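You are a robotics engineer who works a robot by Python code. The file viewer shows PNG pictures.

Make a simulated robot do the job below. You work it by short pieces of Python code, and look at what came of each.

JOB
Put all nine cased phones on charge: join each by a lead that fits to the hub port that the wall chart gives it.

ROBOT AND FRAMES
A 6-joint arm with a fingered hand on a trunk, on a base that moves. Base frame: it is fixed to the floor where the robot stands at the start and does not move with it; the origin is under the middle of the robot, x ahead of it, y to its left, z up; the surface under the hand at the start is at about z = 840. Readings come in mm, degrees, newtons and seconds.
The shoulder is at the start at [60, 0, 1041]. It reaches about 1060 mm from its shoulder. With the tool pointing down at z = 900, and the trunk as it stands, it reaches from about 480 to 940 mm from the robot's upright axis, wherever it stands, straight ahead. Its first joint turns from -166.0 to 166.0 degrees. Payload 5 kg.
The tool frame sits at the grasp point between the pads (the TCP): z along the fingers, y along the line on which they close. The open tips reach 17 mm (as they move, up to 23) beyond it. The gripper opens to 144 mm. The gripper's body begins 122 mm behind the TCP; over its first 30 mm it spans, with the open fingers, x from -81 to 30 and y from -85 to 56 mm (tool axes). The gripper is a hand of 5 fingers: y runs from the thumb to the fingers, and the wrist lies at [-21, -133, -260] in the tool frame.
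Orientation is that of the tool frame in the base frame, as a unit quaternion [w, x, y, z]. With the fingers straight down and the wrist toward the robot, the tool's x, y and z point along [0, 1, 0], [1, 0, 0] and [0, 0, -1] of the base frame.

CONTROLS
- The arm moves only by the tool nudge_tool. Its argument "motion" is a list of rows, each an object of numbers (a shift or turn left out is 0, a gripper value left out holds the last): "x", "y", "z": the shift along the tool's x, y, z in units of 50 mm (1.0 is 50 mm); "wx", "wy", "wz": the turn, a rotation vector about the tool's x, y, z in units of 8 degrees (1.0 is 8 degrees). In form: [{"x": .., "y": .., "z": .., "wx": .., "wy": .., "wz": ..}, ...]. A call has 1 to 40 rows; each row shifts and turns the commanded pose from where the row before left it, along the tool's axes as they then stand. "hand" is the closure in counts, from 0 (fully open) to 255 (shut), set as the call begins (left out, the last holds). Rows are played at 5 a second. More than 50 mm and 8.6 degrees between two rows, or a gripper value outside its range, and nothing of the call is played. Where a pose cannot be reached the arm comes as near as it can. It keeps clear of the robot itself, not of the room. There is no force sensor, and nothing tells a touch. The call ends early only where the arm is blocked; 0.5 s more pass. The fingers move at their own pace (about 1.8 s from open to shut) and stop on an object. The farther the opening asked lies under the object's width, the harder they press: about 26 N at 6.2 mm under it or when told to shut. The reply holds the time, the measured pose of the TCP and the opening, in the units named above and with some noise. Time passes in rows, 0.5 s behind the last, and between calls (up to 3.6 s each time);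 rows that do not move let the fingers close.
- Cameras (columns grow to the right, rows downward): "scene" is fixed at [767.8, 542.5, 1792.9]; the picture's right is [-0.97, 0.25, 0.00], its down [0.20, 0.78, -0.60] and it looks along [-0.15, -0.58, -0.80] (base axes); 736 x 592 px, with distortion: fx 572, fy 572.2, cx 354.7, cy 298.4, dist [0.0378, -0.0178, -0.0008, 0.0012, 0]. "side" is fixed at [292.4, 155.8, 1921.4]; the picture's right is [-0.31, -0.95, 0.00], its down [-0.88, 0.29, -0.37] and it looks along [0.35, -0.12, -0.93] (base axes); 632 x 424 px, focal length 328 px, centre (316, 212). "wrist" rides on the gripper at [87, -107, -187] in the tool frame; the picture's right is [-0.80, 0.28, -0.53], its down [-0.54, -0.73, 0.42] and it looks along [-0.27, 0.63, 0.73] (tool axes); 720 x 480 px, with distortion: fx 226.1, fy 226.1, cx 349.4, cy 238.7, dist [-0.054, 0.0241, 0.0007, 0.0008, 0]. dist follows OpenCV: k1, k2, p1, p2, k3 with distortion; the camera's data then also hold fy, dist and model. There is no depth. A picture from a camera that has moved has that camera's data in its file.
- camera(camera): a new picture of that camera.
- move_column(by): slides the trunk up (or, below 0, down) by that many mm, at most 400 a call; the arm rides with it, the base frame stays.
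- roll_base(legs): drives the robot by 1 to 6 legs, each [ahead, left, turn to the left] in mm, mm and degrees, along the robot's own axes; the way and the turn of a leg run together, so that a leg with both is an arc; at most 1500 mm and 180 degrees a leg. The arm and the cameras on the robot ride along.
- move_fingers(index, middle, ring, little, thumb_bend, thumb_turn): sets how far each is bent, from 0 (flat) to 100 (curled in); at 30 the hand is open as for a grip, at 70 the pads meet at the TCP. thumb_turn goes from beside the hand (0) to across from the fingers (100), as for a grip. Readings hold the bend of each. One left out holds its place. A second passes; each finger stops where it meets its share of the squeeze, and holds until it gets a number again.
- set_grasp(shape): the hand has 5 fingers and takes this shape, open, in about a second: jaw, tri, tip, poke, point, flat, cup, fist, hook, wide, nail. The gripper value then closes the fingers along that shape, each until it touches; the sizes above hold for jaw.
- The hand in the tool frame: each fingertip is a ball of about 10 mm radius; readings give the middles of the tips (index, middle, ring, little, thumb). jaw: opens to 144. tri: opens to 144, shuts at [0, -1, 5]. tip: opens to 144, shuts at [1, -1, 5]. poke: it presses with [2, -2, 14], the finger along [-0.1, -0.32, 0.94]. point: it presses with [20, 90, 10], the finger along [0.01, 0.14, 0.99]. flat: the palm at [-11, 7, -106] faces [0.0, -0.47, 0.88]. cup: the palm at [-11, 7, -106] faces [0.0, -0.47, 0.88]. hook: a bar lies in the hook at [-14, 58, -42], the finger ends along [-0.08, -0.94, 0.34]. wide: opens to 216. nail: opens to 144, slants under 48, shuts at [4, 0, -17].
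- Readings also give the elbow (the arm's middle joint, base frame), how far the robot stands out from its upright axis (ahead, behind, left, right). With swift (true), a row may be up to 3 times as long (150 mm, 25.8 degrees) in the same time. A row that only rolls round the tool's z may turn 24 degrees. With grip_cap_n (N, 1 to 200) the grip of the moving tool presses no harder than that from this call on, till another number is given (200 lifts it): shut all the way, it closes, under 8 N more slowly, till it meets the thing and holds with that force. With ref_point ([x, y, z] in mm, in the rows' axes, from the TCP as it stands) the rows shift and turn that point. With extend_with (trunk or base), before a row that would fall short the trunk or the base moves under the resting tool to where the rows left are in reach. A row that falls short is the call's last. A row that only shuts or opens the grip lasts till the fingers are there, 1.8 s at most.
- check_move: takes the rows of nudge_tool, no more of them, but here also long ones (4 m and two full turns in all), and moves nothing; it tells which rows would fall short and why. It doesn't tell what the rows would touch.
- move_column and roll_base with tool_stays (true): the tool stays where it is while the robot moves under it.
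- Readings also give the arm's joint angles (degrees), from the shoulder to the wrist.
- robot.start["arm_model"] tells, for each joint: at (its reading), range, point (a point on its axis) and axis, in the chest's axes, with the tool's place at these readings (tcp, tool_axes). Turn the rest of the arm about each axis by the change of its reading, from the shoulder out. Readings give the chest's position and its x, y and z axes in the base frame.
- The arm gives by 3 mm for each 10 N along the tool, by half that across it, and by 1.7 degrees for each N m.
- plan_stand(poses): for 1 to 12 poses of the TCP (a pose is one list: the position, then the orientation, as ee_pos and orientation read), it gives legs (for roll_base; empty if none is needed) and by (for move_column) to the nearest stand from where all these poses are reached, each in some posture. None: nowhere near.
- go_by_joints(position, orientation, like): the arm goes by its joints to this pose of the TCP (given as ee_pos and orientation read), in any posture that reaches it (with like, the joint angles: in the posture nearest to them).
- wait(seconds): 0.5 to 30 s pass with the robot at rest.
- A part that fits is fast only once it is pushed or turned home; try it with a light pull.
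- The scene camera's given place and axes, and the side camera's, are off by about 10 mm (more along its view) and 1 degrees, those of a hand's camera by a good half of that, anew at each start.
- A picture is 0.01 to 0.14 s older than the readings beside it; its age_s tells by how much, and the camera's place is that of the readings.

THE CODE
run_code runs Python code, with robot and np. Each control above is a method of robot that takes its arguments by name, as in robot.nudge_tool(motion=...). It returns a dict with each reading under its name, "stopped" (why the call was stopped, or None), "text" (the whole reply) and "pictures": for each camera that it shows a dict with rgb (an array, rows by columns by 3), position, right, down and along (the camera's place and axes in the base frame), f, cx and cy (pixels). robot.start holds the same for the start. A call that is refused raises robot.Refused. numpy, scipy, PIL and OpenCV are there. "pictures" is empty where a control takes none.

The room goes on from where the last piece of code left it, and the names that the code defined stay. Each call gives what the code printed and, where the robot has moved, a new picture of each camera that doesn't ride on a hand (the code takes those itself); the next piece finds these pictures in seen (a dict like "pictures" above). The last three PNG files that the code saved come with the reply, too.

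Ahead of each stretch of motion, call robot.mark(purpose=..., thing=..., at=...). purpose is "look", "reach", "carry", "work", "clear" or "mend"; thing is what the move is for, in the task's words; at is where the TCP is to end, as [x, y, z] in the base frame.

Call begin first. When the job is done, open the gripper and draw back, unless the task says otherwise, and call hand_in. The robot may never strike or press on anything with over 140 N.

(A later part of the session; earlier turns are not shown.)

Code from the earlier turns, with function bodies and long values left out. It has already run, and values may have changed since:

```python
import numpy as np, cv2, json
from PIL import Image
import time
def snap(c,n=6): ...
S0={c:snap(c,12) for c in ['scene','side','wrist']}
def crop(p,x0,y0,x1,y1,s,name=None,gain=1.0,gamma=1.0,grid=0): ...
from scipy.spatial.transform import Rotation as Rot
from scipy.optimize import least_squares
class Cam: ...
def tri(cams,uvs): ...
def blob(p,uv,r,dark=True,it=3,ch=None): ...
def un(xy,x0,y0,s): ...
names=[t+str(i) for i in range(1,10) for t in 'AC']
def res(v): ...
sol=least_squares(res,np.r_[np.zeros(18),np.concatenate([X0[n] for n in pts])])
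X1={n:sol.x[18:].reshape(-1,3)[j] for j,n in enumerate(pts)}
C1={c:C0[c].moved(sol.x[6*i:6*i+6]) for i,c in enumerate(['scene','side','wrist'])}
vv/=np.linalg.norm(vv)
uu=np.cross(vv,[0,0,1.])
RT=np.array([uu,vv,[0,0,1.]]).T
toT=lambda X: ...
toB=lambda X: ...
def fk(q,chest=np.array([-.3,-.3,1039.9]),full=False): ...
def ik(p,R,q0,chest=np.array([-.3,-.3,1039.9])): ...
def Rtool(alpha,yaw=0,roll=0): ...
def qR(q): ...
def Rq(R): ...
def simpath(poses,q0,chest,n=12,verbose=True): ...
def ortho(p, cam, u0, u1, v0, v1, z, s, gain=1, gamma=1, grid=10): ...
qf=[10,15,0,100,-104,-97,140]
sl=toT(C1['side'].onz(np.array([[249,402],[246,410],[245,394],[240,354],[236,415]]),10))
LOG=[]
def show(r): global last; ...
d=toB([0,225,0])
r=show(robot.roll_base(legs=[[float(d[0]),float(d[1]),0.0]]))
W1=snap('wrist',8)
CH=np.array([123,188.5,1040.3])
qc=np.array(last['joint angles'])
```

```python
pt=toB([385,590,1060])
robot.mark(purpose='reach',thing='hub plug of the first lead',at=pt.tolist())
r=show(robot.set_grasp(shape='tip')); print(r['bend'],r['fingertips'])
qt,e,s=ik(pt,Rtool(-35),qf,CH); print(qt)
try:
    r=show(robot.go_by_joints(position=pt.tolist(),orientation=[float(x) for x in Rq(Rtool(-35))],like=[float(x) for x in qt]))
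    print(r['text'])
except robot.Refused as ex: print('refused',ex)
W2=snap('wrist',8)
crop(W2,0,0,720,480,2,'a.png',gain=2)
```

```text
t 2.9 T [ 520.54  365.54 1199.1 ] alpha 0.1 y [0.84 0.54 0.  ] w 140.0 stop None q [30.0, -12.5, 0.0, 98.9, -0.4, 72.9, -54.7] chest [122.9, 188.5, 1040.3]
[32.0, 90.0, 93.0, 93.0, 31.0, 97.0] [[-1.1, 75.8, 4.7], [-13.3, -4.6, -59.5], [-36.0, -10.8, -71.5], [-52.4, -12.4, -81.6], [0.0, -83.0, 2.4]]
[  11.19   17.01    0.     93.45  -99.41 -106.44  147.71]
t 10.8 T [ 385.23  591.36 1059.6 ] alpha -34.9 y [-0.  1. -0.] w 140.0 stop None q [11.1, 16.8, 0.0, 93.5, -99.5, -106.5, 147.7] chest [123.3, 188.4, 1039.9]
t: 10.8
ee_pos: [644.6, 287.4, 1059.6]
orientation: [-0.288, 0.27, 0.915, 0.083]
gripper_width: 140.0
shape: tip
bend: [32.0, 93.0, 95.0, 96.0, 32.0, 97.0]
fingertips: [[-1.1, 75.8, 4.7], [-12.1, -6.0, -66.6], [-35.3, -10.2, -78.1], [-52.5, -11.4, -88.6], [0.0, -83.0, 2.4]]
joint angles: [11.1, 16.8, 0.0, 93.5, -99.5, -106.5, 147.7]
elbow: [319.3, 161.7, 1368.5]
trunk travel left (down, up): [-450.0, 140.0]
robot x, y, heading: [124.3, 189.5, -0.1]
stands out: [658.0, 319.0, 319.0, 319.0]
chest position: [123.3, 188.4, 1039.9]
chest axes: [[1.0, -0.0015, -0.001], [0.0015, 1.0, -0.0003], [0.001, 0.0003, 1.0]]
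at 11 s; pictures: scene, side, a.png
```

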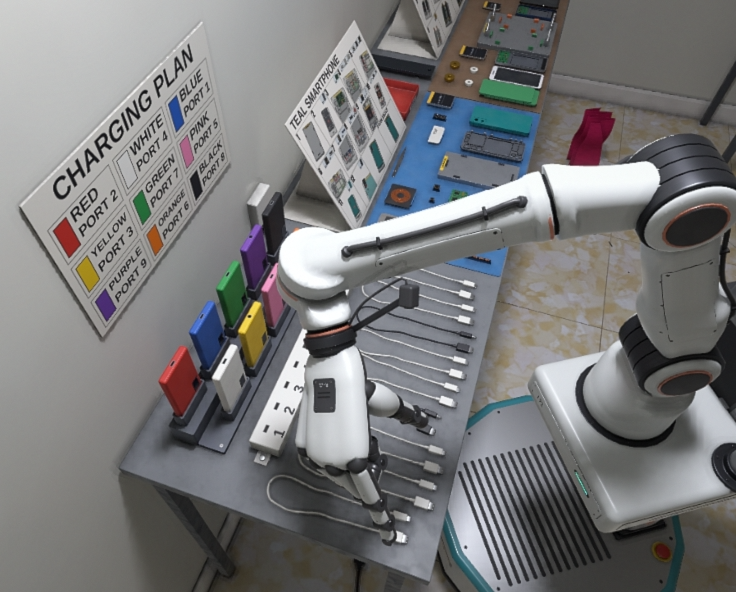

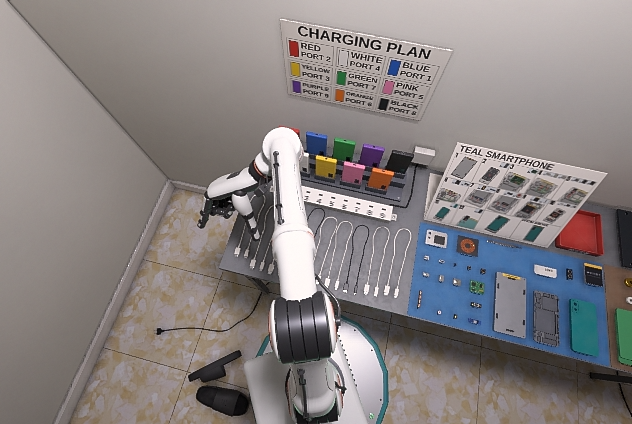

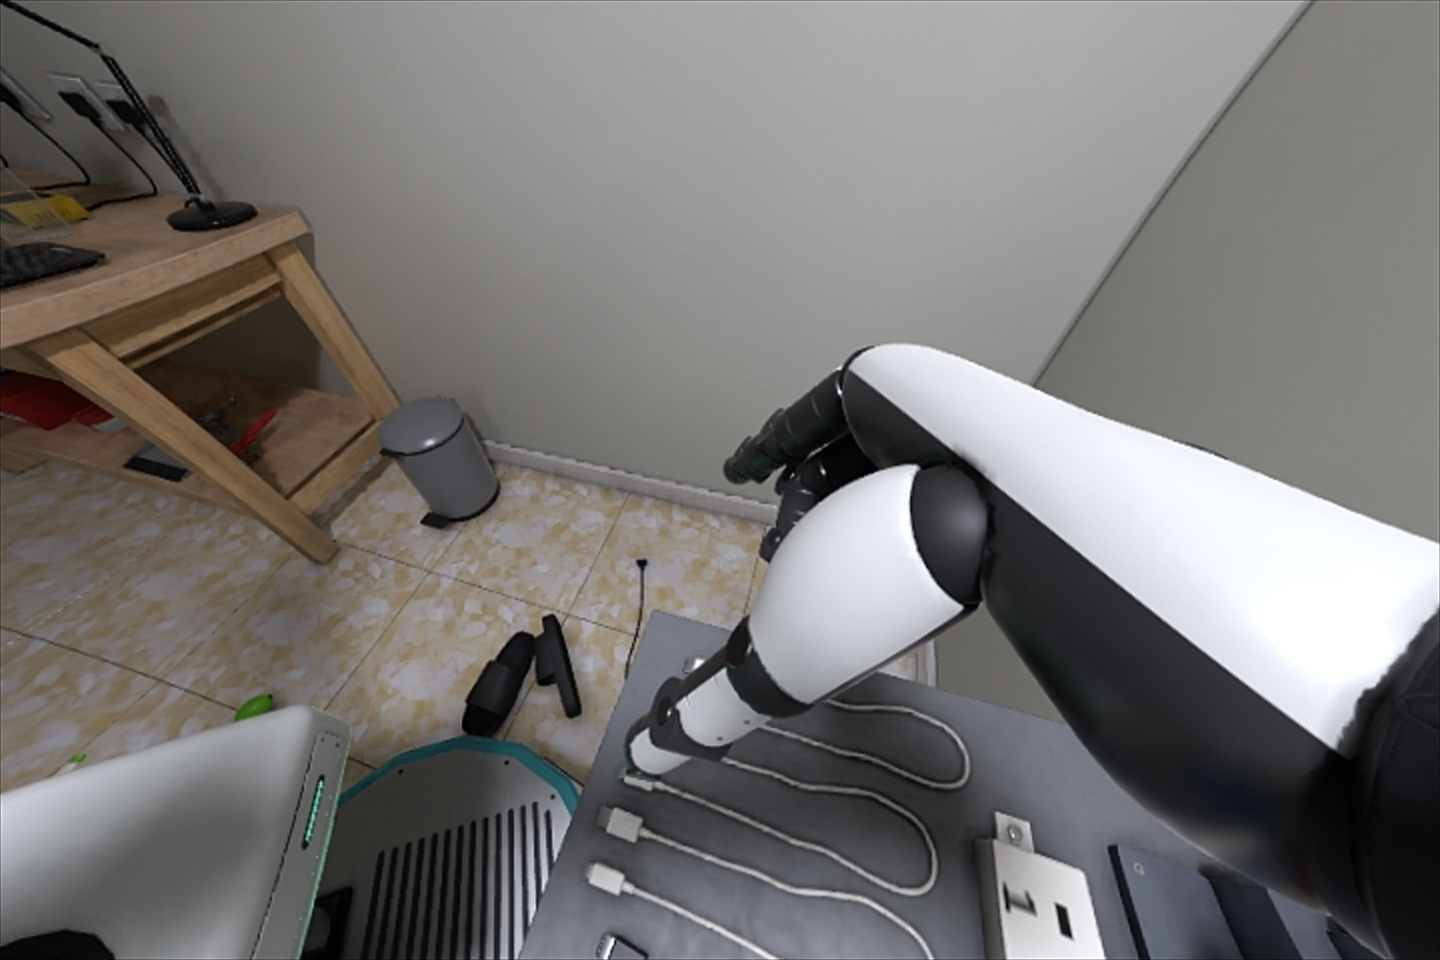

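```python
CMD=[toB([385,590,1060]),Rtool(-35)]
from scipy.spatial.transform import Slerp
def mkrows(path,start=None):
    p0,R0=start or CMD; rows=[]
    for p,R in path:
        d=R0.T@(p-p0)/50; w=np.degrees(Rot.from_matrix(R0.T@R).as_rotvec())/8
        rows.append(dict(x=float(d[0]),y=float(d[1]),z=float(d[2]),wx=float(w[0]),wy=float(w[1]),wz=float(w[2]))); p0,R0=p,R
    return rows
def seg(p0,R0,p1,R1,step=35,astep=7.5,ease=True):
    rv=Rot.from_matrix(R0.T@R1).as_rotvec(); k=1.3 if ease else 1
    n=max(1,int(np.ceil(max(np.linalg.norm(p1-p0)/step,np.degrees(np.linalg.norm(rv))/astep)*k-1e-6)))
    t=np.arange(1,n+1)/n
    if ease: t=0.4*t+0.6*(3*t*t-2*t**3)
    return [(p0+(p1-p0)*s,R0@Rot.from_rotvec(rv*s).as_matrix()) for s in t]
def play(path,hand=None,**kw):
    rows=mkrows(path); a=dict(motion=rows,**kw)
    if hand is not None: a['hand']=int(hand)
    r=robot.nudge_tool(**a); CMD[0],CMD[1]=path[-1][0].copy(),path[-1][1].copy()
    show(r); err=toT(np.array(r['ee_pos'])-CMD[0]); er=np.degrees(Rot.from_matrix(qR(r['orientation'])@CMD[1].T).as_rotvec())
    print('   n',len(rows),'cmd',toT(CMD[0]),'meas-cmd',err,'rot',toT(er),'tips',r['fingertips'][0],r['fingertips'][4])
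    LOG[-1]['cmd']=(CMD[0].copy(),CMD[1].copy())
    if r['stopped'] or 'short' in r['text']: print(r['text'])
    return r
def goT(pT,R=None,hand=None,step=35,ease=True,hold=0,**kw):
    R=CMD[1] if R is None else R
    path=seg(CMD[0],CMD[1],toB(pT),R,step,ease=ease); path+= [path[-1]]*hold
    return play(path,hand,**kw)
def wsnap(n=6):
    w=snap('wrist',n); w['read']=LOG[-1]; return w
W1['read']=LOG[0]; W2['read']=LOG[2]; W0=S0['wrist']; W0['read']={k:v for k,v in robot.start.items() if k!='pictures'}
tg=[382,612,900]
robot.mark(purpose='reach',thing='hub plug of the first lead',at=toB(tg).tolist())
r=goT(tg,Rtool(-35),hand=205,hold=1)
print(r['text'])
W3=wsnap(8); S3=snap('scene',6)
crop(W3,0,0,720,480,2,'a.png',gain=2)
crop(W3,280,210,440,390,6,'b.png',gain=2,grid=20)
crop(S3,320,430,460,570,7,'c.png',grid=20)
```

```text
t 12.7 T [382.15 610.68 900.9 ] alpha -35.0 y [-0.  1. -0.] w 36.8 stop None q [8.9, 28.4, 0.0, 101.2, -104.4, -87.6, 126.3] chest [123.5, 188.4, 1039.9]
   n 7 cmd [382. 612. 900.] meas-cmd [ 0.15 -1.32  0.9 ] rot [-0.1   0.03  0.15] tips [1.1, 26.5, 5.6] [-0.3, -30.1, 4.3]
t: 12.7
ee_pos: [652.5, 305.3, 900.9]
orientation: [-0.289, 0.269, 0.915, 0.084]
gripper_width: 36.8
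shape: tip
bend: [60.0, 93.0, 95.0, 96.0, 59.0, 100.0]
fingertips: [[1.1, 26.5, 5.6], [-12.9, -5.3, -67.1], [-35.3, -10.2, -78.1], [-52.5, -11.4, -88.6], [-0.3, -30.1, 4.3]]
joint angles: [8.9, 28.4, 0.0, 101.2, -104.4, -87.6, 126.3]
elbow: [382.8, 155.7, 1332.7]
joints allow a turn about the tool's z of: [40.0, -70.0]
trunk travel left (down, up): [-450.0, 140.0]
robot x, y, heading: [124.3, 189.5, -0.1]
stands out: [667.0, 319.0, 319.0, 319.0]
chest position: [123.5, 188.4, 1039.9]
chest axes: [[1.0, -0.0015, -0.0012], [0.0015, 1.0, -0.0003], [0.0012, 0.0003, 1.0]]
at 13 s; pictures: scene, side, a.png, b.png, c.png
```

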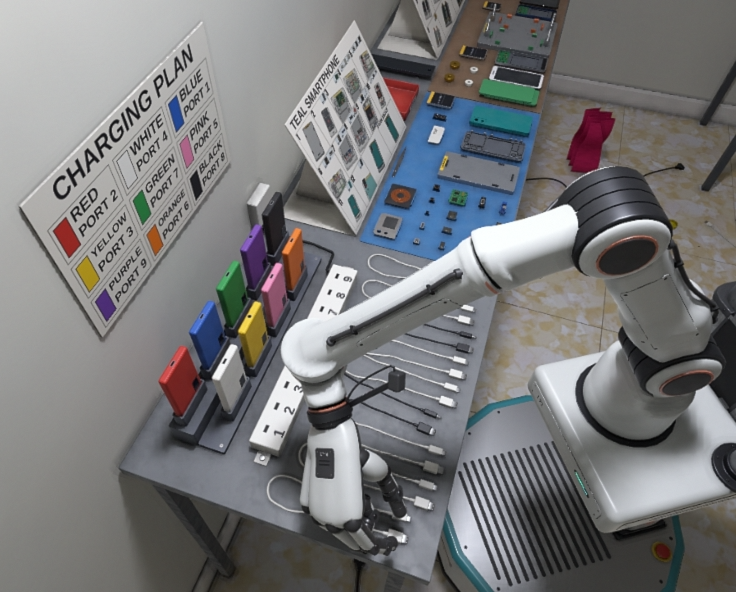

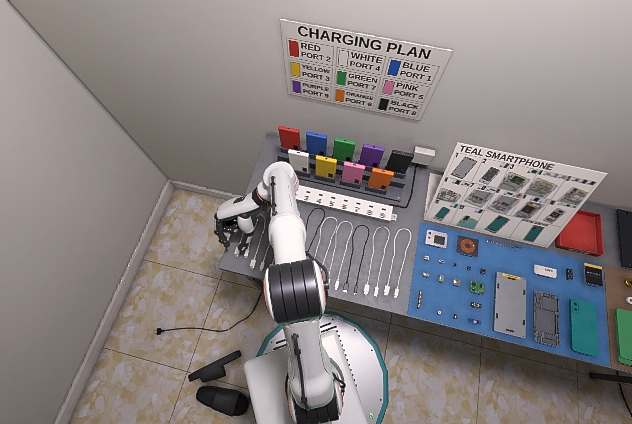

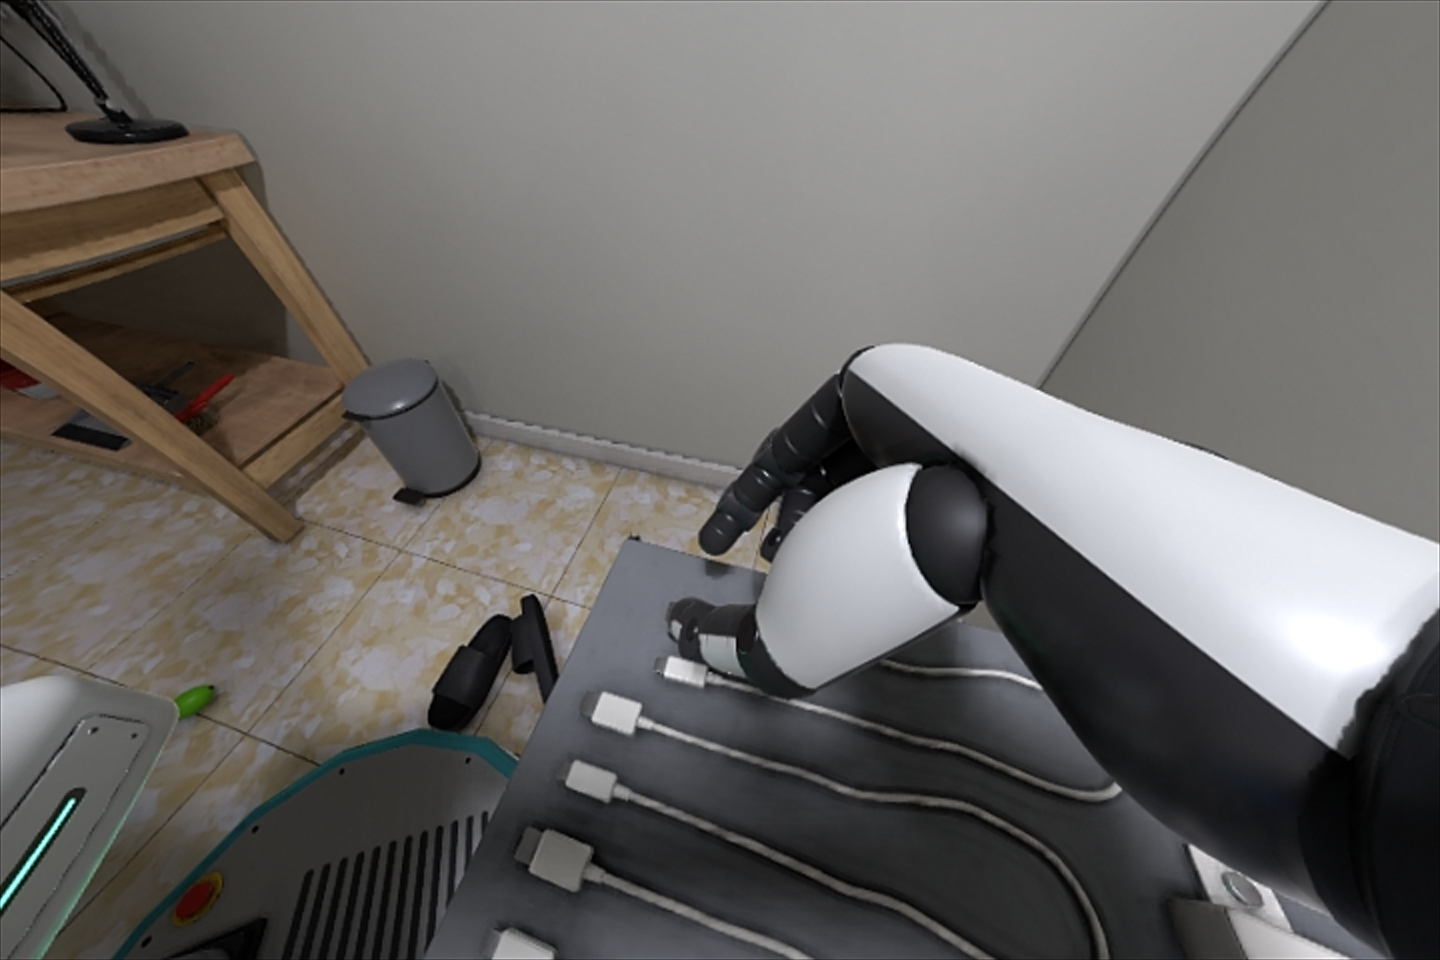

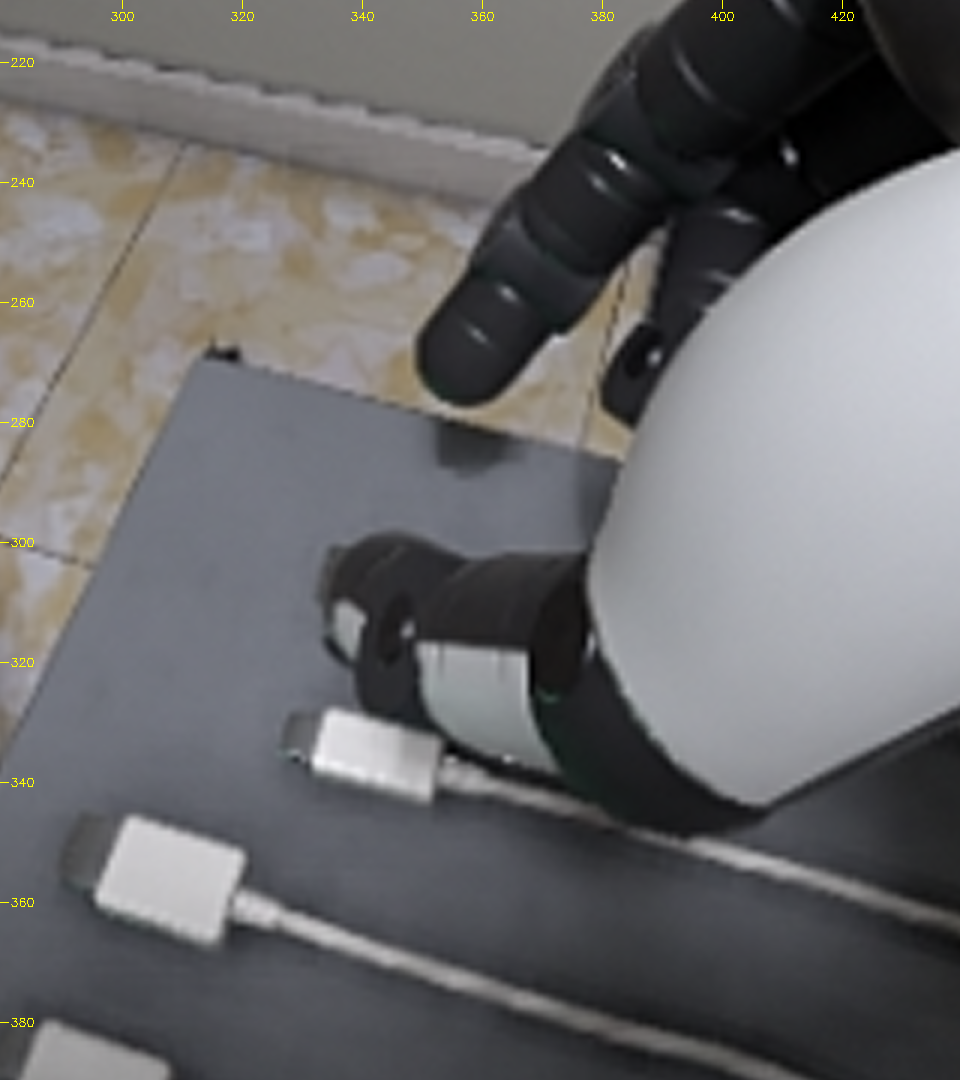

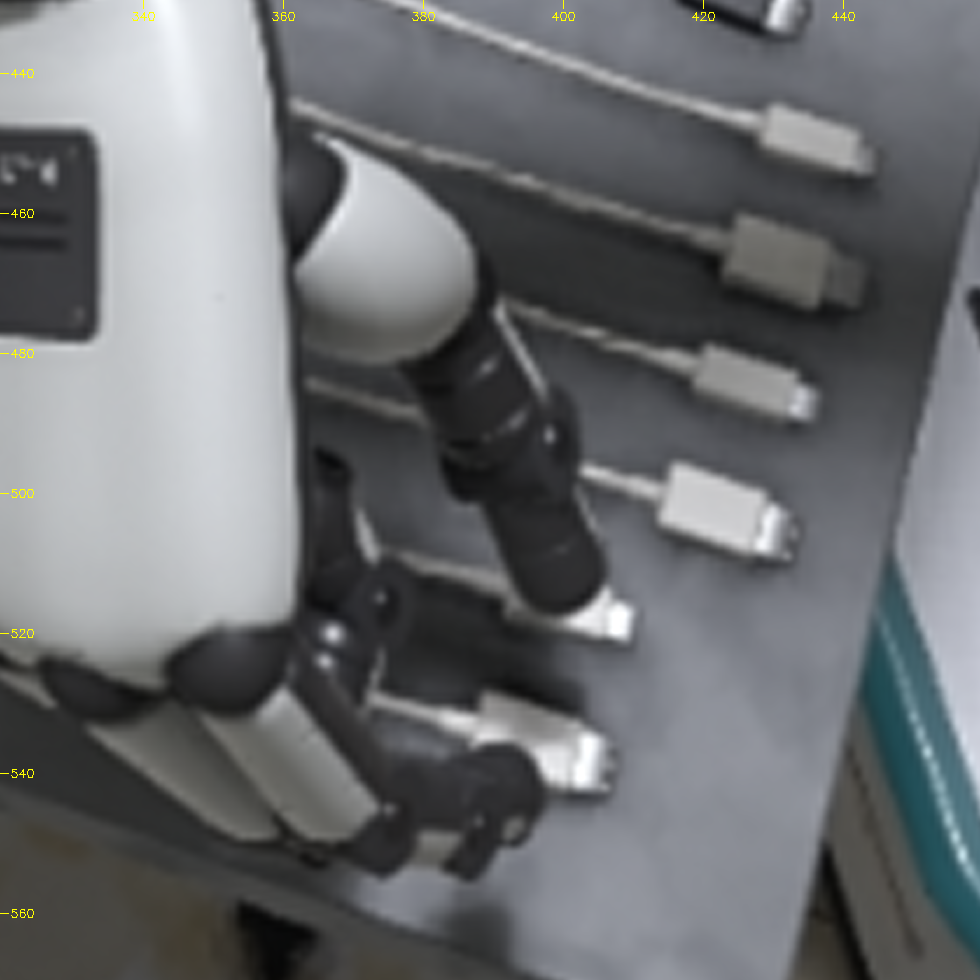

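```python
ps=[robot.camera(camera='wrist')['pictures']['wrist'] for i in range(6)]
for p in ps: print(p['position'],np.array(p['right'])*100,np.array(p['along'])*100)
for W in [W0,W1,W2,W3]:
    c=Cam(W); r=W['read']; R=qR(r['orientation']); print(R.T@(c.pos-r['ee_pos']), np.degrees(Rot.from_matrix(R.T@c.R).as_rotvec()))
w=wsnap(4); print(np.abs(w['f32']-W3['f32']).mean())
crop(w,280,210,440,390,6,'b.png',gain=2,grid=20)
crop(W2,280,320,580,480,4,'a.png',gain=2,grid=20)
crop(W3,240,320,340,480,6,'c.png',gain=2,grid=20)
```

```text
[ 624.2  196.3 1104.2] [ 95.93 -28.18  -1.92] [ 17.11  63.37 -75.44]
[ 624.2  196.3 1104.2] [ 95.93 -28.18  -1.92] [ 17.11  63.37 -75.44]
[ 624.2  196.3 1104.2] [ 95.93 -28.18  -1.92] [ 17.11  63.37 -75.44]
[ 624.2  196.3 1104.2] [ 95.93 -28.18  -1.92] [ 17.11  63.37 -75.44]
[ 624.2  196.3 1104.2] [ 95.93 -28.18  -1.92] [ 17.11  63.37 -75.44]
[ 624.2  196.3 1104.2] [ 95.93 -28.18  -1.92] [ 17.11  63.37 -75.44]
[  85.73 -108.27 -187.77] [-34.94  45.97 142.19]
[  88.35 -109.35 -186.89] [-35.05  46.06 142.2 ]
[  88.4  -110.32 -188.15] [-35.01  46.01 142.28]
[  87.81 -107.35 -186.49] [-35.2   45.93 142.3 ]
1.1051801
at 13 s; pictures: b.png, a.png, c.png
```

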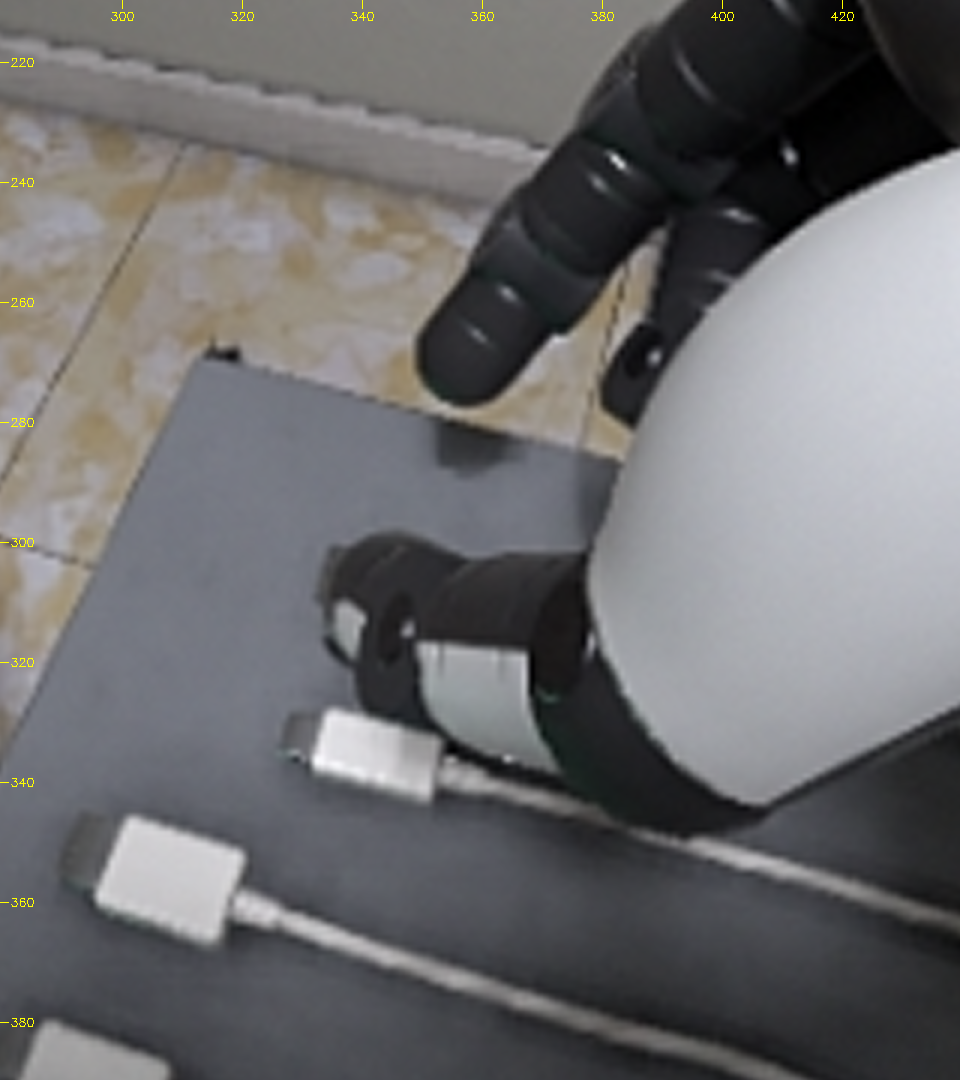

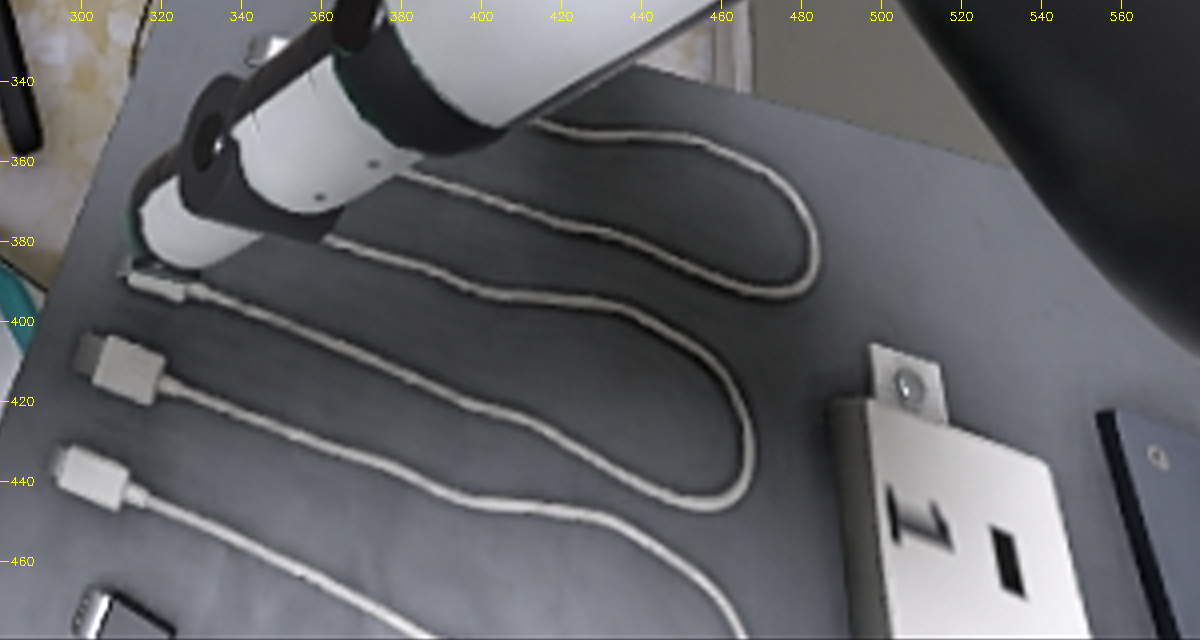

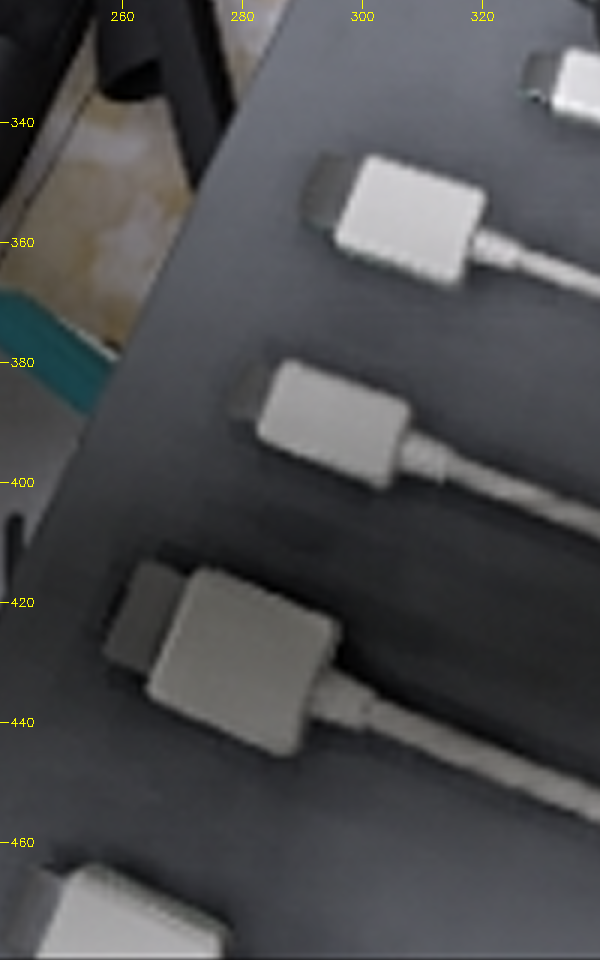

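```python
from scipy import ndimage as ndi
VIEWS={'scene':S0['scene'],'side':S0['side'],'W0':W0,'W1':W1,'W2':W2,'W3':W3}
CAL={'scene':sol.x[0:6].copy(),'side':sol.x[6:12].copy(),'wrist':sol.x[12:18].copy()}
def camof(p,cal=None):
    c=Cam(p).moved((cal or CAL)[p['cam']])
    return c
def gray(p):
    if 'g' not in p: p['g']=p['f32'].mean(2).astype(np.float32)
    return p['g']
def planeview(p,cam,O,e1,e2,n1,n2,res):
    a,b=np.meshgrid((np.arange(n1))*res,(np.arange(n2))*res)
    X=O+a[...,None]*e1+b[...,None]*e2
    px=cam.proj(X).astype(np.float32); c=(X-cam.pos)@cam.R
    ok=(c[...,2]>20)&(np.hypot(c[...,0],c[...,1])/np.maximum(c[...,2],1e-3)<2.3)
    px[~ok]=-100
    return cv2.remap(p['f32'],px[...,0],px[...,1],cv2.INTER_CUBIC)
# floor and chart, rectified
ims=[]
for k,p in VIEWS.items():
    o=planeview(p,camof(p),toB([700,1500,0]),-vv,-uu,400,330,4.0); ims.append(np.clip(o*(2 if k[0]=='W' else 1),0,255).astype(np.uint8))
Image.fromarray(np.vstack([np.hstack(ims[:3]),np.hstack(ims[3:])])).save('a.png')
cs=[tri([camof(VIEWS['scene']),camof(VIEWS['side']),camof(W0)],x) for x in [[(67,236),(294,48),(388,40)],[(88,274),(295,69),(367.5,73)],[(106,305),(296,88),(351,99)],[(177,113),(394,68),(464,144)]]]
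print(toT(cs))
uw=toT(cs)[:,0].mean(); ims=[]
for k in ['scene','side','W0','W1']:
    p=VIEWS[k]; o=planeview(p,camof(p),toB([uw,600,1400]),-vv,np.array([0,0,-1.]),540,380,1.0); ims.append(np.clip(o*(2 if k[0]=='W' else 1),0,255).astype(np.uint8))
Image.fromarray(np.vstack([np.hstack(ims[:2]),np.hstack(ims[2:])])).save('b.png')
```

```text
[[ 858.99  517.17 1271.82]
 [ 859.67  518.24 1199.39]
 [ 858.24  518.3  1129.26]
 [ 854.89  247.8  1272.96]]
at 13 s; pictures: a.png, b.png
```

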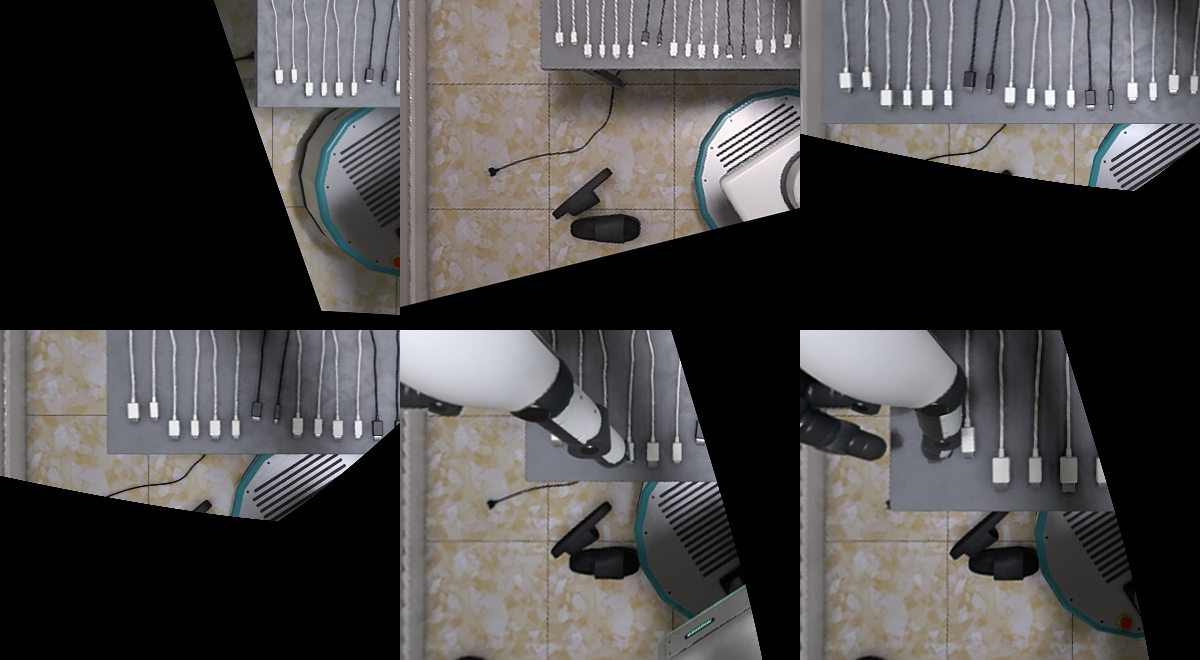

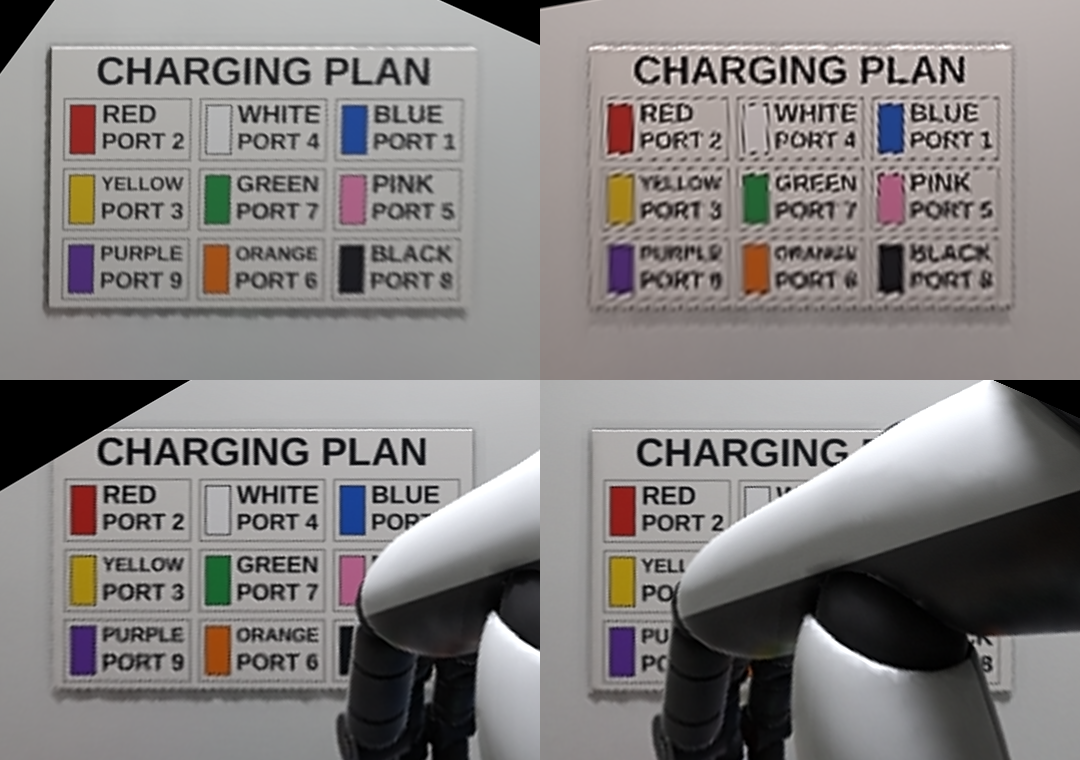

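```python
EZ=np.array([0,0,1.])
LM={}
def patch(p,cam,X,e1,e2,h1,h2,res,pad=0):
    n1=int(round(h1/res))+pad; n2=int(round(h2/res))+pad
    return planeview(p,cam,X-n1*res*e1-n2*res*e2,e1,e2,2*n1+1,2*n2+1,res)
def prep(o,sig):
    g=o.mean(2); c=o[...,0]-o[...,2]
    f=lambda g: ndi.gaussian_filter(g,sig,mode='nearest')
    return f(g).astype(np.float32)
def addlm(name,X,e1,e2,h1,h2,res,ref,sig,pad):
    p=VIEWS[ref]; cam=camof(p); LM[name]=dict(X=np.array(X,float),e1=e1,e2=e2,h=(h1,h2),res=res,sig=sig,pad=pad,tpl=prep(patch(p,cam,X,e1,e2,h1,h2,res,6),sig)[6:-6,6:-6],obs={ref:cam.proj(X)},ref=ref)
def match(L,p,cam):
    X=L['X']; pad=L['pad']; res=L['res']; c=(X-cam.pos)@cam.R
    if c[2]<30 or np.hypot(c[0],c[1])/c[2]>2.1: return None,0
    cor=cam.proj(np.array([X+a*L['h'][0]*L['e1']+b*L['h'][1]*L['e2'] for a in(-1.1,1.1) for b in(-1.1,1.1)]))
    Hh,Ww=p['f32'].shape[:2]
    if cor.min()<2 or cor[:,0].max()>Ww-3 or cor[:,1].max()>Hh-3: return None,0
    g=prep(patch(p,cam,X,L['e1'],L['e2'],*L['h'],res,pad+6),L['sig'])[6:-6,6:-6]
    m=cv2.matchTemplate(g,L['tpl'],cv2.TM_CCOEFF_NORMED); j,i=np.unravel_index(m.argmax(),m.shape)
    if i in(0,m.shape[1]-1) or j in(0,m.shape[0]-1): return None,0
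    w=m[j-1:j+2,i-1:i+2]; gx=(w[1,2]-w[1,0])/2; gy=(w[2,1]-w[0,1])/2
    Hs=np.array([[w[1,2]+w[1,0]-2*w[1,1],(w[2,2]+w[0,0]-w[0,2]-w[2,0])/4],[0,w[2,1]+w[0,1]-2*w[1,1]]]); Hs[1,0]=Hs[0,1]
    if np.linalg.det(Hs)<=0: return None,0
    d=-np.linalg.solve(Hs,[gx,gy])
    if np.abs(d).max()>1.2: return None,0
    return cam.proj(X+(i+d[0]-pad)*res*L['e1']+(j+d[1]-pad)*res*L['e2']),m[j,i]
def matchall(keys,thr=.85):
    for k in keys:
        p=VIEWS[k]; cam=camof(p); n=0
        for nm,L in LM.items():
            if k==L['ref']: continue
            uv,s=match(L,p,cam); L['obs'].pop(k,None)
            if s>(thr-.1 if nm[0]=='f' else thr): L['obs'][k]=uv; n+=1
        print(k,n,end='; ')
    print()
for i,v in enumerate(np.arange(505,140,-62)):
    for j,z in enumerate([1328,1272,1201,1132]): addlm('c%d_%d'%(i,j),toB([uw,v,z]),-vv,-EZ,32,26,1.0,'scene',2.0,12)
for i in range(1,10):
    Xh=X1['h%d'%i].copy(); Xh[2]=867.2
    addlm('h%d'%i,Xh,-vv,-uu,13,8,.5,'scene',2.5,14)
    addlm('d%d'%i,Xh-22*uu,-vv,-uu,14,13,.5,'scene',2.5,14)
for i,u in enumerate(np.arange(380,-400,-150)):
    for j,v in enumerate(np.arange(1300,800,-150)):
        ref='W2' if u<250 else 'W1'
        addlm('f%d_%d'%(i,j),toB([u,v,0]),-vv,-uu,75,75,3.0,ref,1.3,10)
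matchall(VIEWS)
for nm,L in LM.items(): print(nm,list(L['obs']),end=' | ')
```

```text
scene 0; side 56; W0 36; W1 21; W2 1; W3 11; 
c0_0 ['scene', 'side', 'W1'] | c0_1 ['scene', 'side', 'W0', 'W1'] | c0_2 ['scene', 'side', 'W0', 'W1'] | c0_3 ['scene', 'side', 'W0', 'W1'] | c1_0 ['scene', 'side', 'W0', 'W1'] | c1_1 ['scene', 'side', 'W0', 'W1'] | c1_2 ['scene', 'side', 'W0'] | c1_3 ['scene', 'side', 'W0'] | c2_0 ['scene', 'side', 'W0', 'W1'] | c2_1 ['scene', 'side', 'W0'] | c2_2 ['scene', 'side', 'W0'] | c2_3 ['scene', 'side', 'W0'] | c3_0 ['scene', 'side', 'W0'] | c3_1 ['scene', 'side', 'W0'] | c3_2 ['scene', 'side', 'W0'] | c3_3 ['scene', 'side', 'W0'] | c4_0 ['scene', 'side', 'W0'] | c4_1 ['scene', 'side', 'W0'] | c4_2 ['scene', 'side'] | c4_3 ['scene', 'side'] | c5_0 ['scene', 'side', 'W0'] | c5_1 ['scene', 'side'] | c5_2 ['scene', 'side'] | c5_3 ['scene', 'side'] | h1 ['scene', 'side', 'W0', 'W1'] | d1 ['scene', 'side', 'W0', 'W1', 'W2'] | h2 ['scene', 'side', 'W0', 'W1'] | d2 ['scene', 'W0', 'W1'] | h3 ['scene', 'side', 'W0', 'W1'] | d3 ['scene', 'side', 'W0', 'W1'] | h4 ['scene', 'side', 'W0', 'W1'] | d4 ['scene', 'side', 'W0', 'W1'] | h5 ['scene', 'side', 'W0', 'W1'] | d5 ['scene', 'side', 'W0', 'W1'] | h6 ['scene', 'side', 'W0', 'W1'] | d6 ['scene', 'side', 'W0', 'W1'] | h7 ['scene', 'side', 'W0'] | d7 ['scene', 'side', 'W0'] | h8 ['scene', 'side', 'W0'] | d8 ['scene', 'side', 'W0'] | h9 ['scene', 'side', 'W0'] | d9 ['scene', 'side', 'W0'] | f0_0 ['W1', 'side'] | f0_1 ['W1', 'side'] | f0_2 ['W1'] | f0_3 ['W1'] | f1_0 ['W2', 'side', 'W1'] | f1_1 ['W2', 'side', 'W1'] | f1_2 ['W2'] | f1_3 ['W2'] | f2_0 ['W2', 'side', 'W3'] | f2_1 ['W2', 'side'] | f2_2 ['W2', 'side'] | f2_3 ['W2'] | f3_0 ['W2', 'side', 'W3'] | f3_1 ['W2', 'side'] | f3_2 ['W2', 'side'] | f3_3 ['W2',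 'side', 'W3'] | f4_0 ['W2', 'side', 'W3'] | f4_1 ['W2', 'side', 'W3'] | f4_2 ['W2', 'side', 'W3'] | f4_3 ['W2', 'side', 'W3'] | f5_0 ['W2', 'W3'] | f5_1 ['W2', 'W3'] | f5_2 ['W2', 'W3'] | f5_3 ['W2', 'W3'] |
at 13 s; pictures: none, as the robot has not moved
```

```python
import itertools
SG=np.array(list(itertools.product([-1,1],repeat=3)),float)
EDG=[(i,j) for i in range(8) for j in range(i+1,8) if np.abs(SG[i]-SG[j]).sum()==2]
def silh(cam,c,R,half,r,sp=1.0,trim=0.1):
    """silhouette samples of a rounded box: returns sign coords s (n,3), outward dirs n (obj frame), edge id"""
    Cc=R.T@(cam.pos-c); P=SG*(np.array(half)-r); S=[];N=[];I=[]
    for e,(i,j) in enumerate(EDG):
        n=np.cross(P[j]-P[i],P[i]-Cc); n/=np.linalg.norm(n)
        if n@P[i]<0: n=-n
        if ((P-P[i])@n).max()>1e-6: continue
        L=np.linalg.norm(cam.proj(c+R@P[i])-cam.proj(c+R@P[j])); k=int(L*(1-2*trim)/sp)
        for t in (np.linspace(trim,1-trim,k) if k>1 else [.5]): S.append(SG[i]+(SG[j]-SG[i])*t); N.append(n); I.append(e)
    return np.array(S),np.array(N),np.array(I)
def spts(c,R,half,r,S,N): return c+(S*(np.array(half)-r)+N*r)@R.T
def findedge(g,px,nn,rng,pol,minmag=6):
    t=np.arange(-rng-.6,rng+.61,.1); tg=np.stack([-nn[:,1],nn[:,0]],1)
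    pr=0
    for o in(-.4,0,.4):
        q=px[:,None,:]+t[None,:,None]*nn[:,None,:]+o*tg[:,None,:]
        pr=pr+ndi.map_coordinates(g,[q[...,1],q[...,0]],order=3,prefilter=False,mode='nearest')/3
    d=pr[:,10:]-pr[:,:-10]; tt=(t[10:]+t[:-10])/2
    d=np.abs(d) if pol==0 else -pol*d
    k=d.argmax(1); mag=d.max(1); ok=(k>0)&(k<len(tt)-1)&(mag>minmag); k=np.clip(k,1,len(tt)-2); a=np.arange(len(k))
    den=d[a,k-1]-2*d[a,k]+d[a,k+1]; off=tt[k]+.1*.5*(d[a,k-1]-d[a,k+1])/np.where(den<0,den,-1)
    ok&=(px[:,0]>4)&(px[:,1]>4)&(px[:,0]<g.shape[1]-5)&(px[:,1]<g.shape[0]-5)
    return off,mag,ok
def spl(p):
    if 'spl' not in p: p['spl']=ndi.spline_filter(gray(p),3).astype(np.float32)
    return p['spl']
def boxedges(p,cam,c,R,half,r,rng=2,pol=1,minmag=6,g=None):
    S,N,I=silh(cam,c,R,half,r); X=spts(c,R,half,r,S,N); px=cam.proj(X)
    nn=np.zeros_like(px)
    for k in range(len(S)):
        i,j=EDG[I[k]]; e=R@(SG[j]-SG[i])*.1; t=cam.proj(X[k]+e)-px[k]; t/=np.linalg.norm(t); n=np.array([-t[1],t[0]])
        nn[k]=n if n@(cam.proj(X[k]+R@N[k]*.2)-px[k])>0 else -n
    off,mag,ok=findedge(spl(p) if g is None else g,px,nn,rng,pol,minmag)
    return dict(S=S[ok],N=N[ok],q=(px+off[:,None]*nn)[ok],nn=nn[ok],mag=mag[ok],I=I[ok])
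def Ryaw(a): return RT@Rot.from_euler('z',a,degrees=True).as_matrix()
DIM={'A':np.array([11.5,8,4.]),'C':np.array([11.5,6,3.25]),'B':np.array([11.5,4.5,4.5])}; RAD=1.2
PL={n:np.r_[toT(X1[n])[:2],0.] for n in names}; ZT=836.
vis={'W0':[n for n in names if n[1] not in'47'],'W1':['A1','C1','A2','C2','A3','C3','A5','C5','A6','C6'],'W2':['A3','C3'],'W3':['C1','A2','C2','A3']}
wp=vis['W0']
def plugpose(n,pl,zt,dim): return toB([pl[0],pl[1],zt+dim[n[0]][2]]),Ryaw(pl[2])
VOFF={k:np.zeros(6) for k in VIEWS}
def vcam(k,cal=None,voff=None):
    return camof(VIEWS[k],cal).moved((voff or VOFF)[k])
def measure(rng):
    E=[]
    for k,ns in vis.items():
        cam=vcam(k)
        for n in ns:
            c,R=plugpose(n,PL[n],ZT,DIM); e=boxedges(VIEWS[k],cam,c,R,DIM[n[0]],RAD,rng); e['k']=k;e['n']=n;E.append(e)
    return E
BIAS=0.
def BA(E,sv=(.3,.03)):
    global ZT,BIAS
    lm=[n for n,L in LM.items() if len(L['obs'])>=2]; wk=[k for k in VIEWS if k[0]=='W']
    x0=np.r_[CAL['scene'],CAL['side'],CAL['wrist'],np.concatenate([VOFF[k] for k in wk]),ZT,BIAS,DIM['A'],DIM['C'],np.concatenate([PL[n] for n in wp]),np.concatenate([LM[n]['X'] for n in lm])]
    byv={k:[(j,LM[n]['obs'][k],.3 if n[0]=='f' else .15) for j,n in enumerate(lm) if k in LM[n]['obs']] for k in VIEWS}
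    byv={k:(np.array([a[0] for a in v],int),np.array([a[1] for a in v]).reshape(-1,2),np.array([a[2] for a in v])*(1.5 if k=='side' else 1)) for k,v in byv.items()}
    isf=np.array([n[0]=='f' for n in lm]); ish=np.array([n[0] in'hd' for n in lm])
    base={k:Cam(VIEWS[k]) for k in VIEWS}
    def unp(x):
        cal={'scene':x[:6],'side':x[6:12],'wrist':x[12:18]}; i=18; vo={k:np.zeros(6) for k in VIEWS}
        for k in wk: vo[k]=x[i:i+6]; i+=6
        zt,b=x[i:i+2]; dim={'A':x[i+2:i+5],'C':x[i+5:i+8]}; i+=8
        pl={n:x[i+3*j:i+3*j+3] for j,n in enumerate(wp)}; i+=3*len(wp)
        return cal,vo,zt,b,dim,pl,x[i:].reshape(-1,3)
    def f(x):
        cal,vo,zt,b,dim,pl,X=unp(x); cams={k:base[k].moved(cal[VIEWS[k]['cam']]).moved(vo[k]) for k in VIEWS}
        o=[cal['scene']/[6,6,10,.6,.6,.6],cal['side']/[6,6,10,.6,.6,.6],cal['wrist']/[3.5,3.5,5,.35,.35,.35],X[isf,2]/.5,(X[ish,2]-X[ish,2].mean())/.2,[b/.2]]
        o+=[vo[k]/np.repeat(sv,3) for k in wk]
        for k,(j,uv,s) in byv.items():
            if len(j): o.append(((cams[k].proj(X[j])-uv)/s[:,None]).ravel())
        for e in E:
            if len(e['S'])==0: continue
            n=e['n']; c,R=plugpose(n,pl[n],zt,dim); px=cams[e['k']].proj(spts(c,R,dim[n[0]],RAD,e['S'],e['N']))
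            o.append((((px-e['q'])*e['nn']).sum(1)+b)/.45)
        return np.concatenate(o)
    s=least_squares(f,x0,loss='soft_l1',x_scale='jac',max_nfev=12)
    cal,vo,ZT,BIAS,dim,pl,X=unp(s.x); CAL.update(cal); VOFF.update(vo); DIM.update(dim); PL.update(pl)
    for j,n in enumerate(lm): LM[n]['X']=X[j]
    sd=np.sqrt(np.diag(np.linalg.inv(s.jac.T@s.jac)))
    print('cost',s.cost,len(s.fun),'ZT',ZT,'+-',sd[18+6*len(wk)],'bias',BIAS,DIM,'hubz',X[ish,2].mean()); print(CAL,sd[12:18]); print({k:VOFF[k] for k in wk})
    return s
t0=time.time()
s=BA(measure(4)); s=BA(measure(2)); print(time.time()-t0)
for n in wp: print(n,PL[n])
for i in range(1,10): print(i,toT(LM['h%d'%i]['X']))
```

```text
cost 340.7615773460241 1564 ZT 840.3921857500703 +- 3.0093423906685746 bias -0.30022686674281507 {'A': array([12.14,  8.19,  1.86]), 'C': array([11.91,  6.14,  1.36]), 'B': array([11.5,  4.5,  4.5])} hubz 866.5463178425066
{'scene': array([-5.26, -6.64, -2.08,  0.39, -0.33, -0.29]), 'side': array([ 4.7 , -2.07, -2.63, -0.23,  0.41,  0.55]), 'wrist': array([-2.65,  0.32, -0.51,  0.16,  0.04, -0.35])} [1.71 2.65 1.57 0.08 0.19 0.11]
{'W0': array([-0.83, -0.05, -1.05, -0.  ,  0.01, -0.01]), 'W1': array([-0.01, -0.58, -0.32,  0.06, -0.  ,  0.06]), 'W2': array([ 0.64,  0.1 ,  0.61, -0.01,  0.02, -0.15]), 'W3': array([ 1.34,  0.47,  0.01, -0.07,  0.01, -0.03])}
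cost 262.8486855784425 1648 ZT 841.538488106188 +- 2.8606518360583673 bias -0.25839616780206764 {'A': array([12.03,  8.19,  1.59]), 'C': array([11.91,  6.15,  1.06]), 'B': array([11.5,  4.5,  4.5])} hubz 866.5490543098276
{'scene': array([-6.27, -7.12, -2.86,  0.39, -0.25, -0.42]), 'side': array([ 7.54, -2.25, -3.58, -0.26,  0.3 ,  0.39]), 'wrist': array([-2.28,  0.34, -1.5 ,  0.13, -0.04, -0.44])} [1.55 2.64 1.45 0.07 0.14 0.08]
{'W0': array([-0.36, -0.11, -0.65, -0.01,  0.02,  0.01]), 'W1': array([ 0.16, -0.31, -0.02,  0.09, -0.  ,  0.06]), 'W2': array([-0.04,  0.06,  0.66,  0.  , -0.01, -0.03]), 'W3': array([ 0.04,  0.55, -0.04, -0.04, -0.01, -0.02])}
29.548207998275757
A1 [378.39 611.66   3.07]
C1 [379.79 579.15   2.56]
A2 [351.42 547.41   0.2 ]
C2 [351.38 514.91   0.59]
A3 [351.54 483.17  -0.08]
C3 [351.47 450.82   0.49]
A5 [355.56 353.39  -1.09]
C5 [354.11 321.04  -1.36]
A6 [351.49 290.6    0.96]
C6 [351.69 258.15   0.75]
A8 [362.97 161.16   1.38]
C8 [363.42 128.74   2.45]
A9 [375.28  96.35  -0.95]
C9 [374.2   64.14  -1.38]
1 [640.41 521.34 866.64]
2 [640.47 475.86 866.59]
3 [640.47 430.62 866.58]
4 [640.66 385.1  866.6 ]
5 [640.8  339.55 866.58]
6 [641.1  293.73 866.52]
7 [641.11 248.61 866.56]
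8 [640.95 203.08 866.55]
9 [641.17 157.69 866.54]
at 13 s; pictures: none, as the robot has not moved
```

```python
def drawpts(o,px,x0,y0,s,col=(255,0,0),r=1):
    for u,v in np.asarray(px).reshape(-1,2): cv2.circle(o,(int(round(((u-x0+.5)*s-.5)*16)),int(round(((v-y0+.5)*s-.5)*16))),r*16,col,-1,cv2.LINE_AA,4)
def drawline(o,px,x0,y0,s,col=(255,0,0)):
    q=np.round(((np.asarray(px)-[x0,y0]+.5)*s-.5)*16).astype(np.int32); cv2.polylines(o,[q],False,col,1,cv2.LINE_AA,4)
def drawbox(o,cam,c,R,half,x0,y0,s,col=(255,0,0)):
    P=cam.proj(c+(SG*half)@R.T)
    for i,j in EDG: drawline(o,P[[i,j]],x0,y0,s,col)
# table edges as lines
def lineobs(k,A,B,rng=4,n=40,pol=0):
    cam=vcam(k); X=A+np.linspace(0,1,n)[:,None]*(B-A); px=cam.proj(X); t=cam.proj(X+(B-A)*1e-3)-px; t/=np.linalg.norm(t,axis=1)[:,None]; nn=np.stack([-t[:,1],t[:,0]],1)
    im=VIEWS[k]['f32']; g=ndi.spline_filter(im[...,0]-im[...,2]+0*im[...,1],3) if pol==2 else spl(VIEWS[k])
    off,mag,ok=findedge(g,px,nn,rng,0,2); return (px+off[:,None]*nn)[ok]
for k,(v0,v1) in {'scene':(100,250),'side':(60,640),'W0':(300,640),'W1':(450,640),'W2':(560,650),'W3':(590,650)}.items():
    q=lineobs(k,toB([311,v0,838]),toB([311,v1,838]))
    print(k,'front',[np.round(np.median(toT(vcam(k).onz(q,z))[:,0]),2) for z in (834,837,840)],np.round(np.median(toT(vcam(k).onz(q,837))[:,1])),end='   ')
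    q=lineobs(k,toB([315,657,838]),toB([{'W2':345,'W3':385}.get(k,480),657,838]))
    print('left',[np.round(np.median(toT(vcam(k).onz(q,z))[:,1]),2) for z in (834,837,840)],np.round(np.median(toT(vcam(k).onz(q,837))[:,0])))
o=crop(W3,240,320,370,455,9,gain=2.5,grid=20); o2=o.copy()
for n in vis['W3']:
    c,R=plugpose(n,PL[n],ZT,DIM); drawbox(o,vcam('W3'),c,R,DIM[n[0]],240,320,9)
Image.fromarray(o).save('a.png')
```

```text
scene front [np.float64(311.78), np.float64(311.92), np.float64(312.06)] 174.0   left [np.float64(655.94), np.float64(656.6), np.float64(657.27)] 398.0
side front [np.float64(310.64), np.float64(310.24), np.float64(309.83)] 350.0   left [np.float64(657.36), np.float64(656.33), np.float64(655.3)] 398.0
W0 front [np.float64(308.81), np.float64(309.19), np.float64(309.57)] 470.0   left [np.float64(658.0), np.float64(655.28), np.float64(652.56)] 407.0
W1 front [np.float64(308.93), np.float64(309.31), np.float64(309.69)] 548.0   left [np.float64(657.93), np.float64(656.43), np.float64(654.92)] 397.0
W2 front [np.float64(304.39), np.float64(305.18), np.float64(305.98)] 600.0   left [np.float64(657.52), np.float64(656.29), np.float64(655.05)] 330.0
W3 front [np.float64(308.52), np.float64(309.71), np.float64(310.9)] 621.0   left [np.float64(658.37), np.float64(656.63), np.float64(654.9)] 349.0
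at 13 s; pictures: a.png
```

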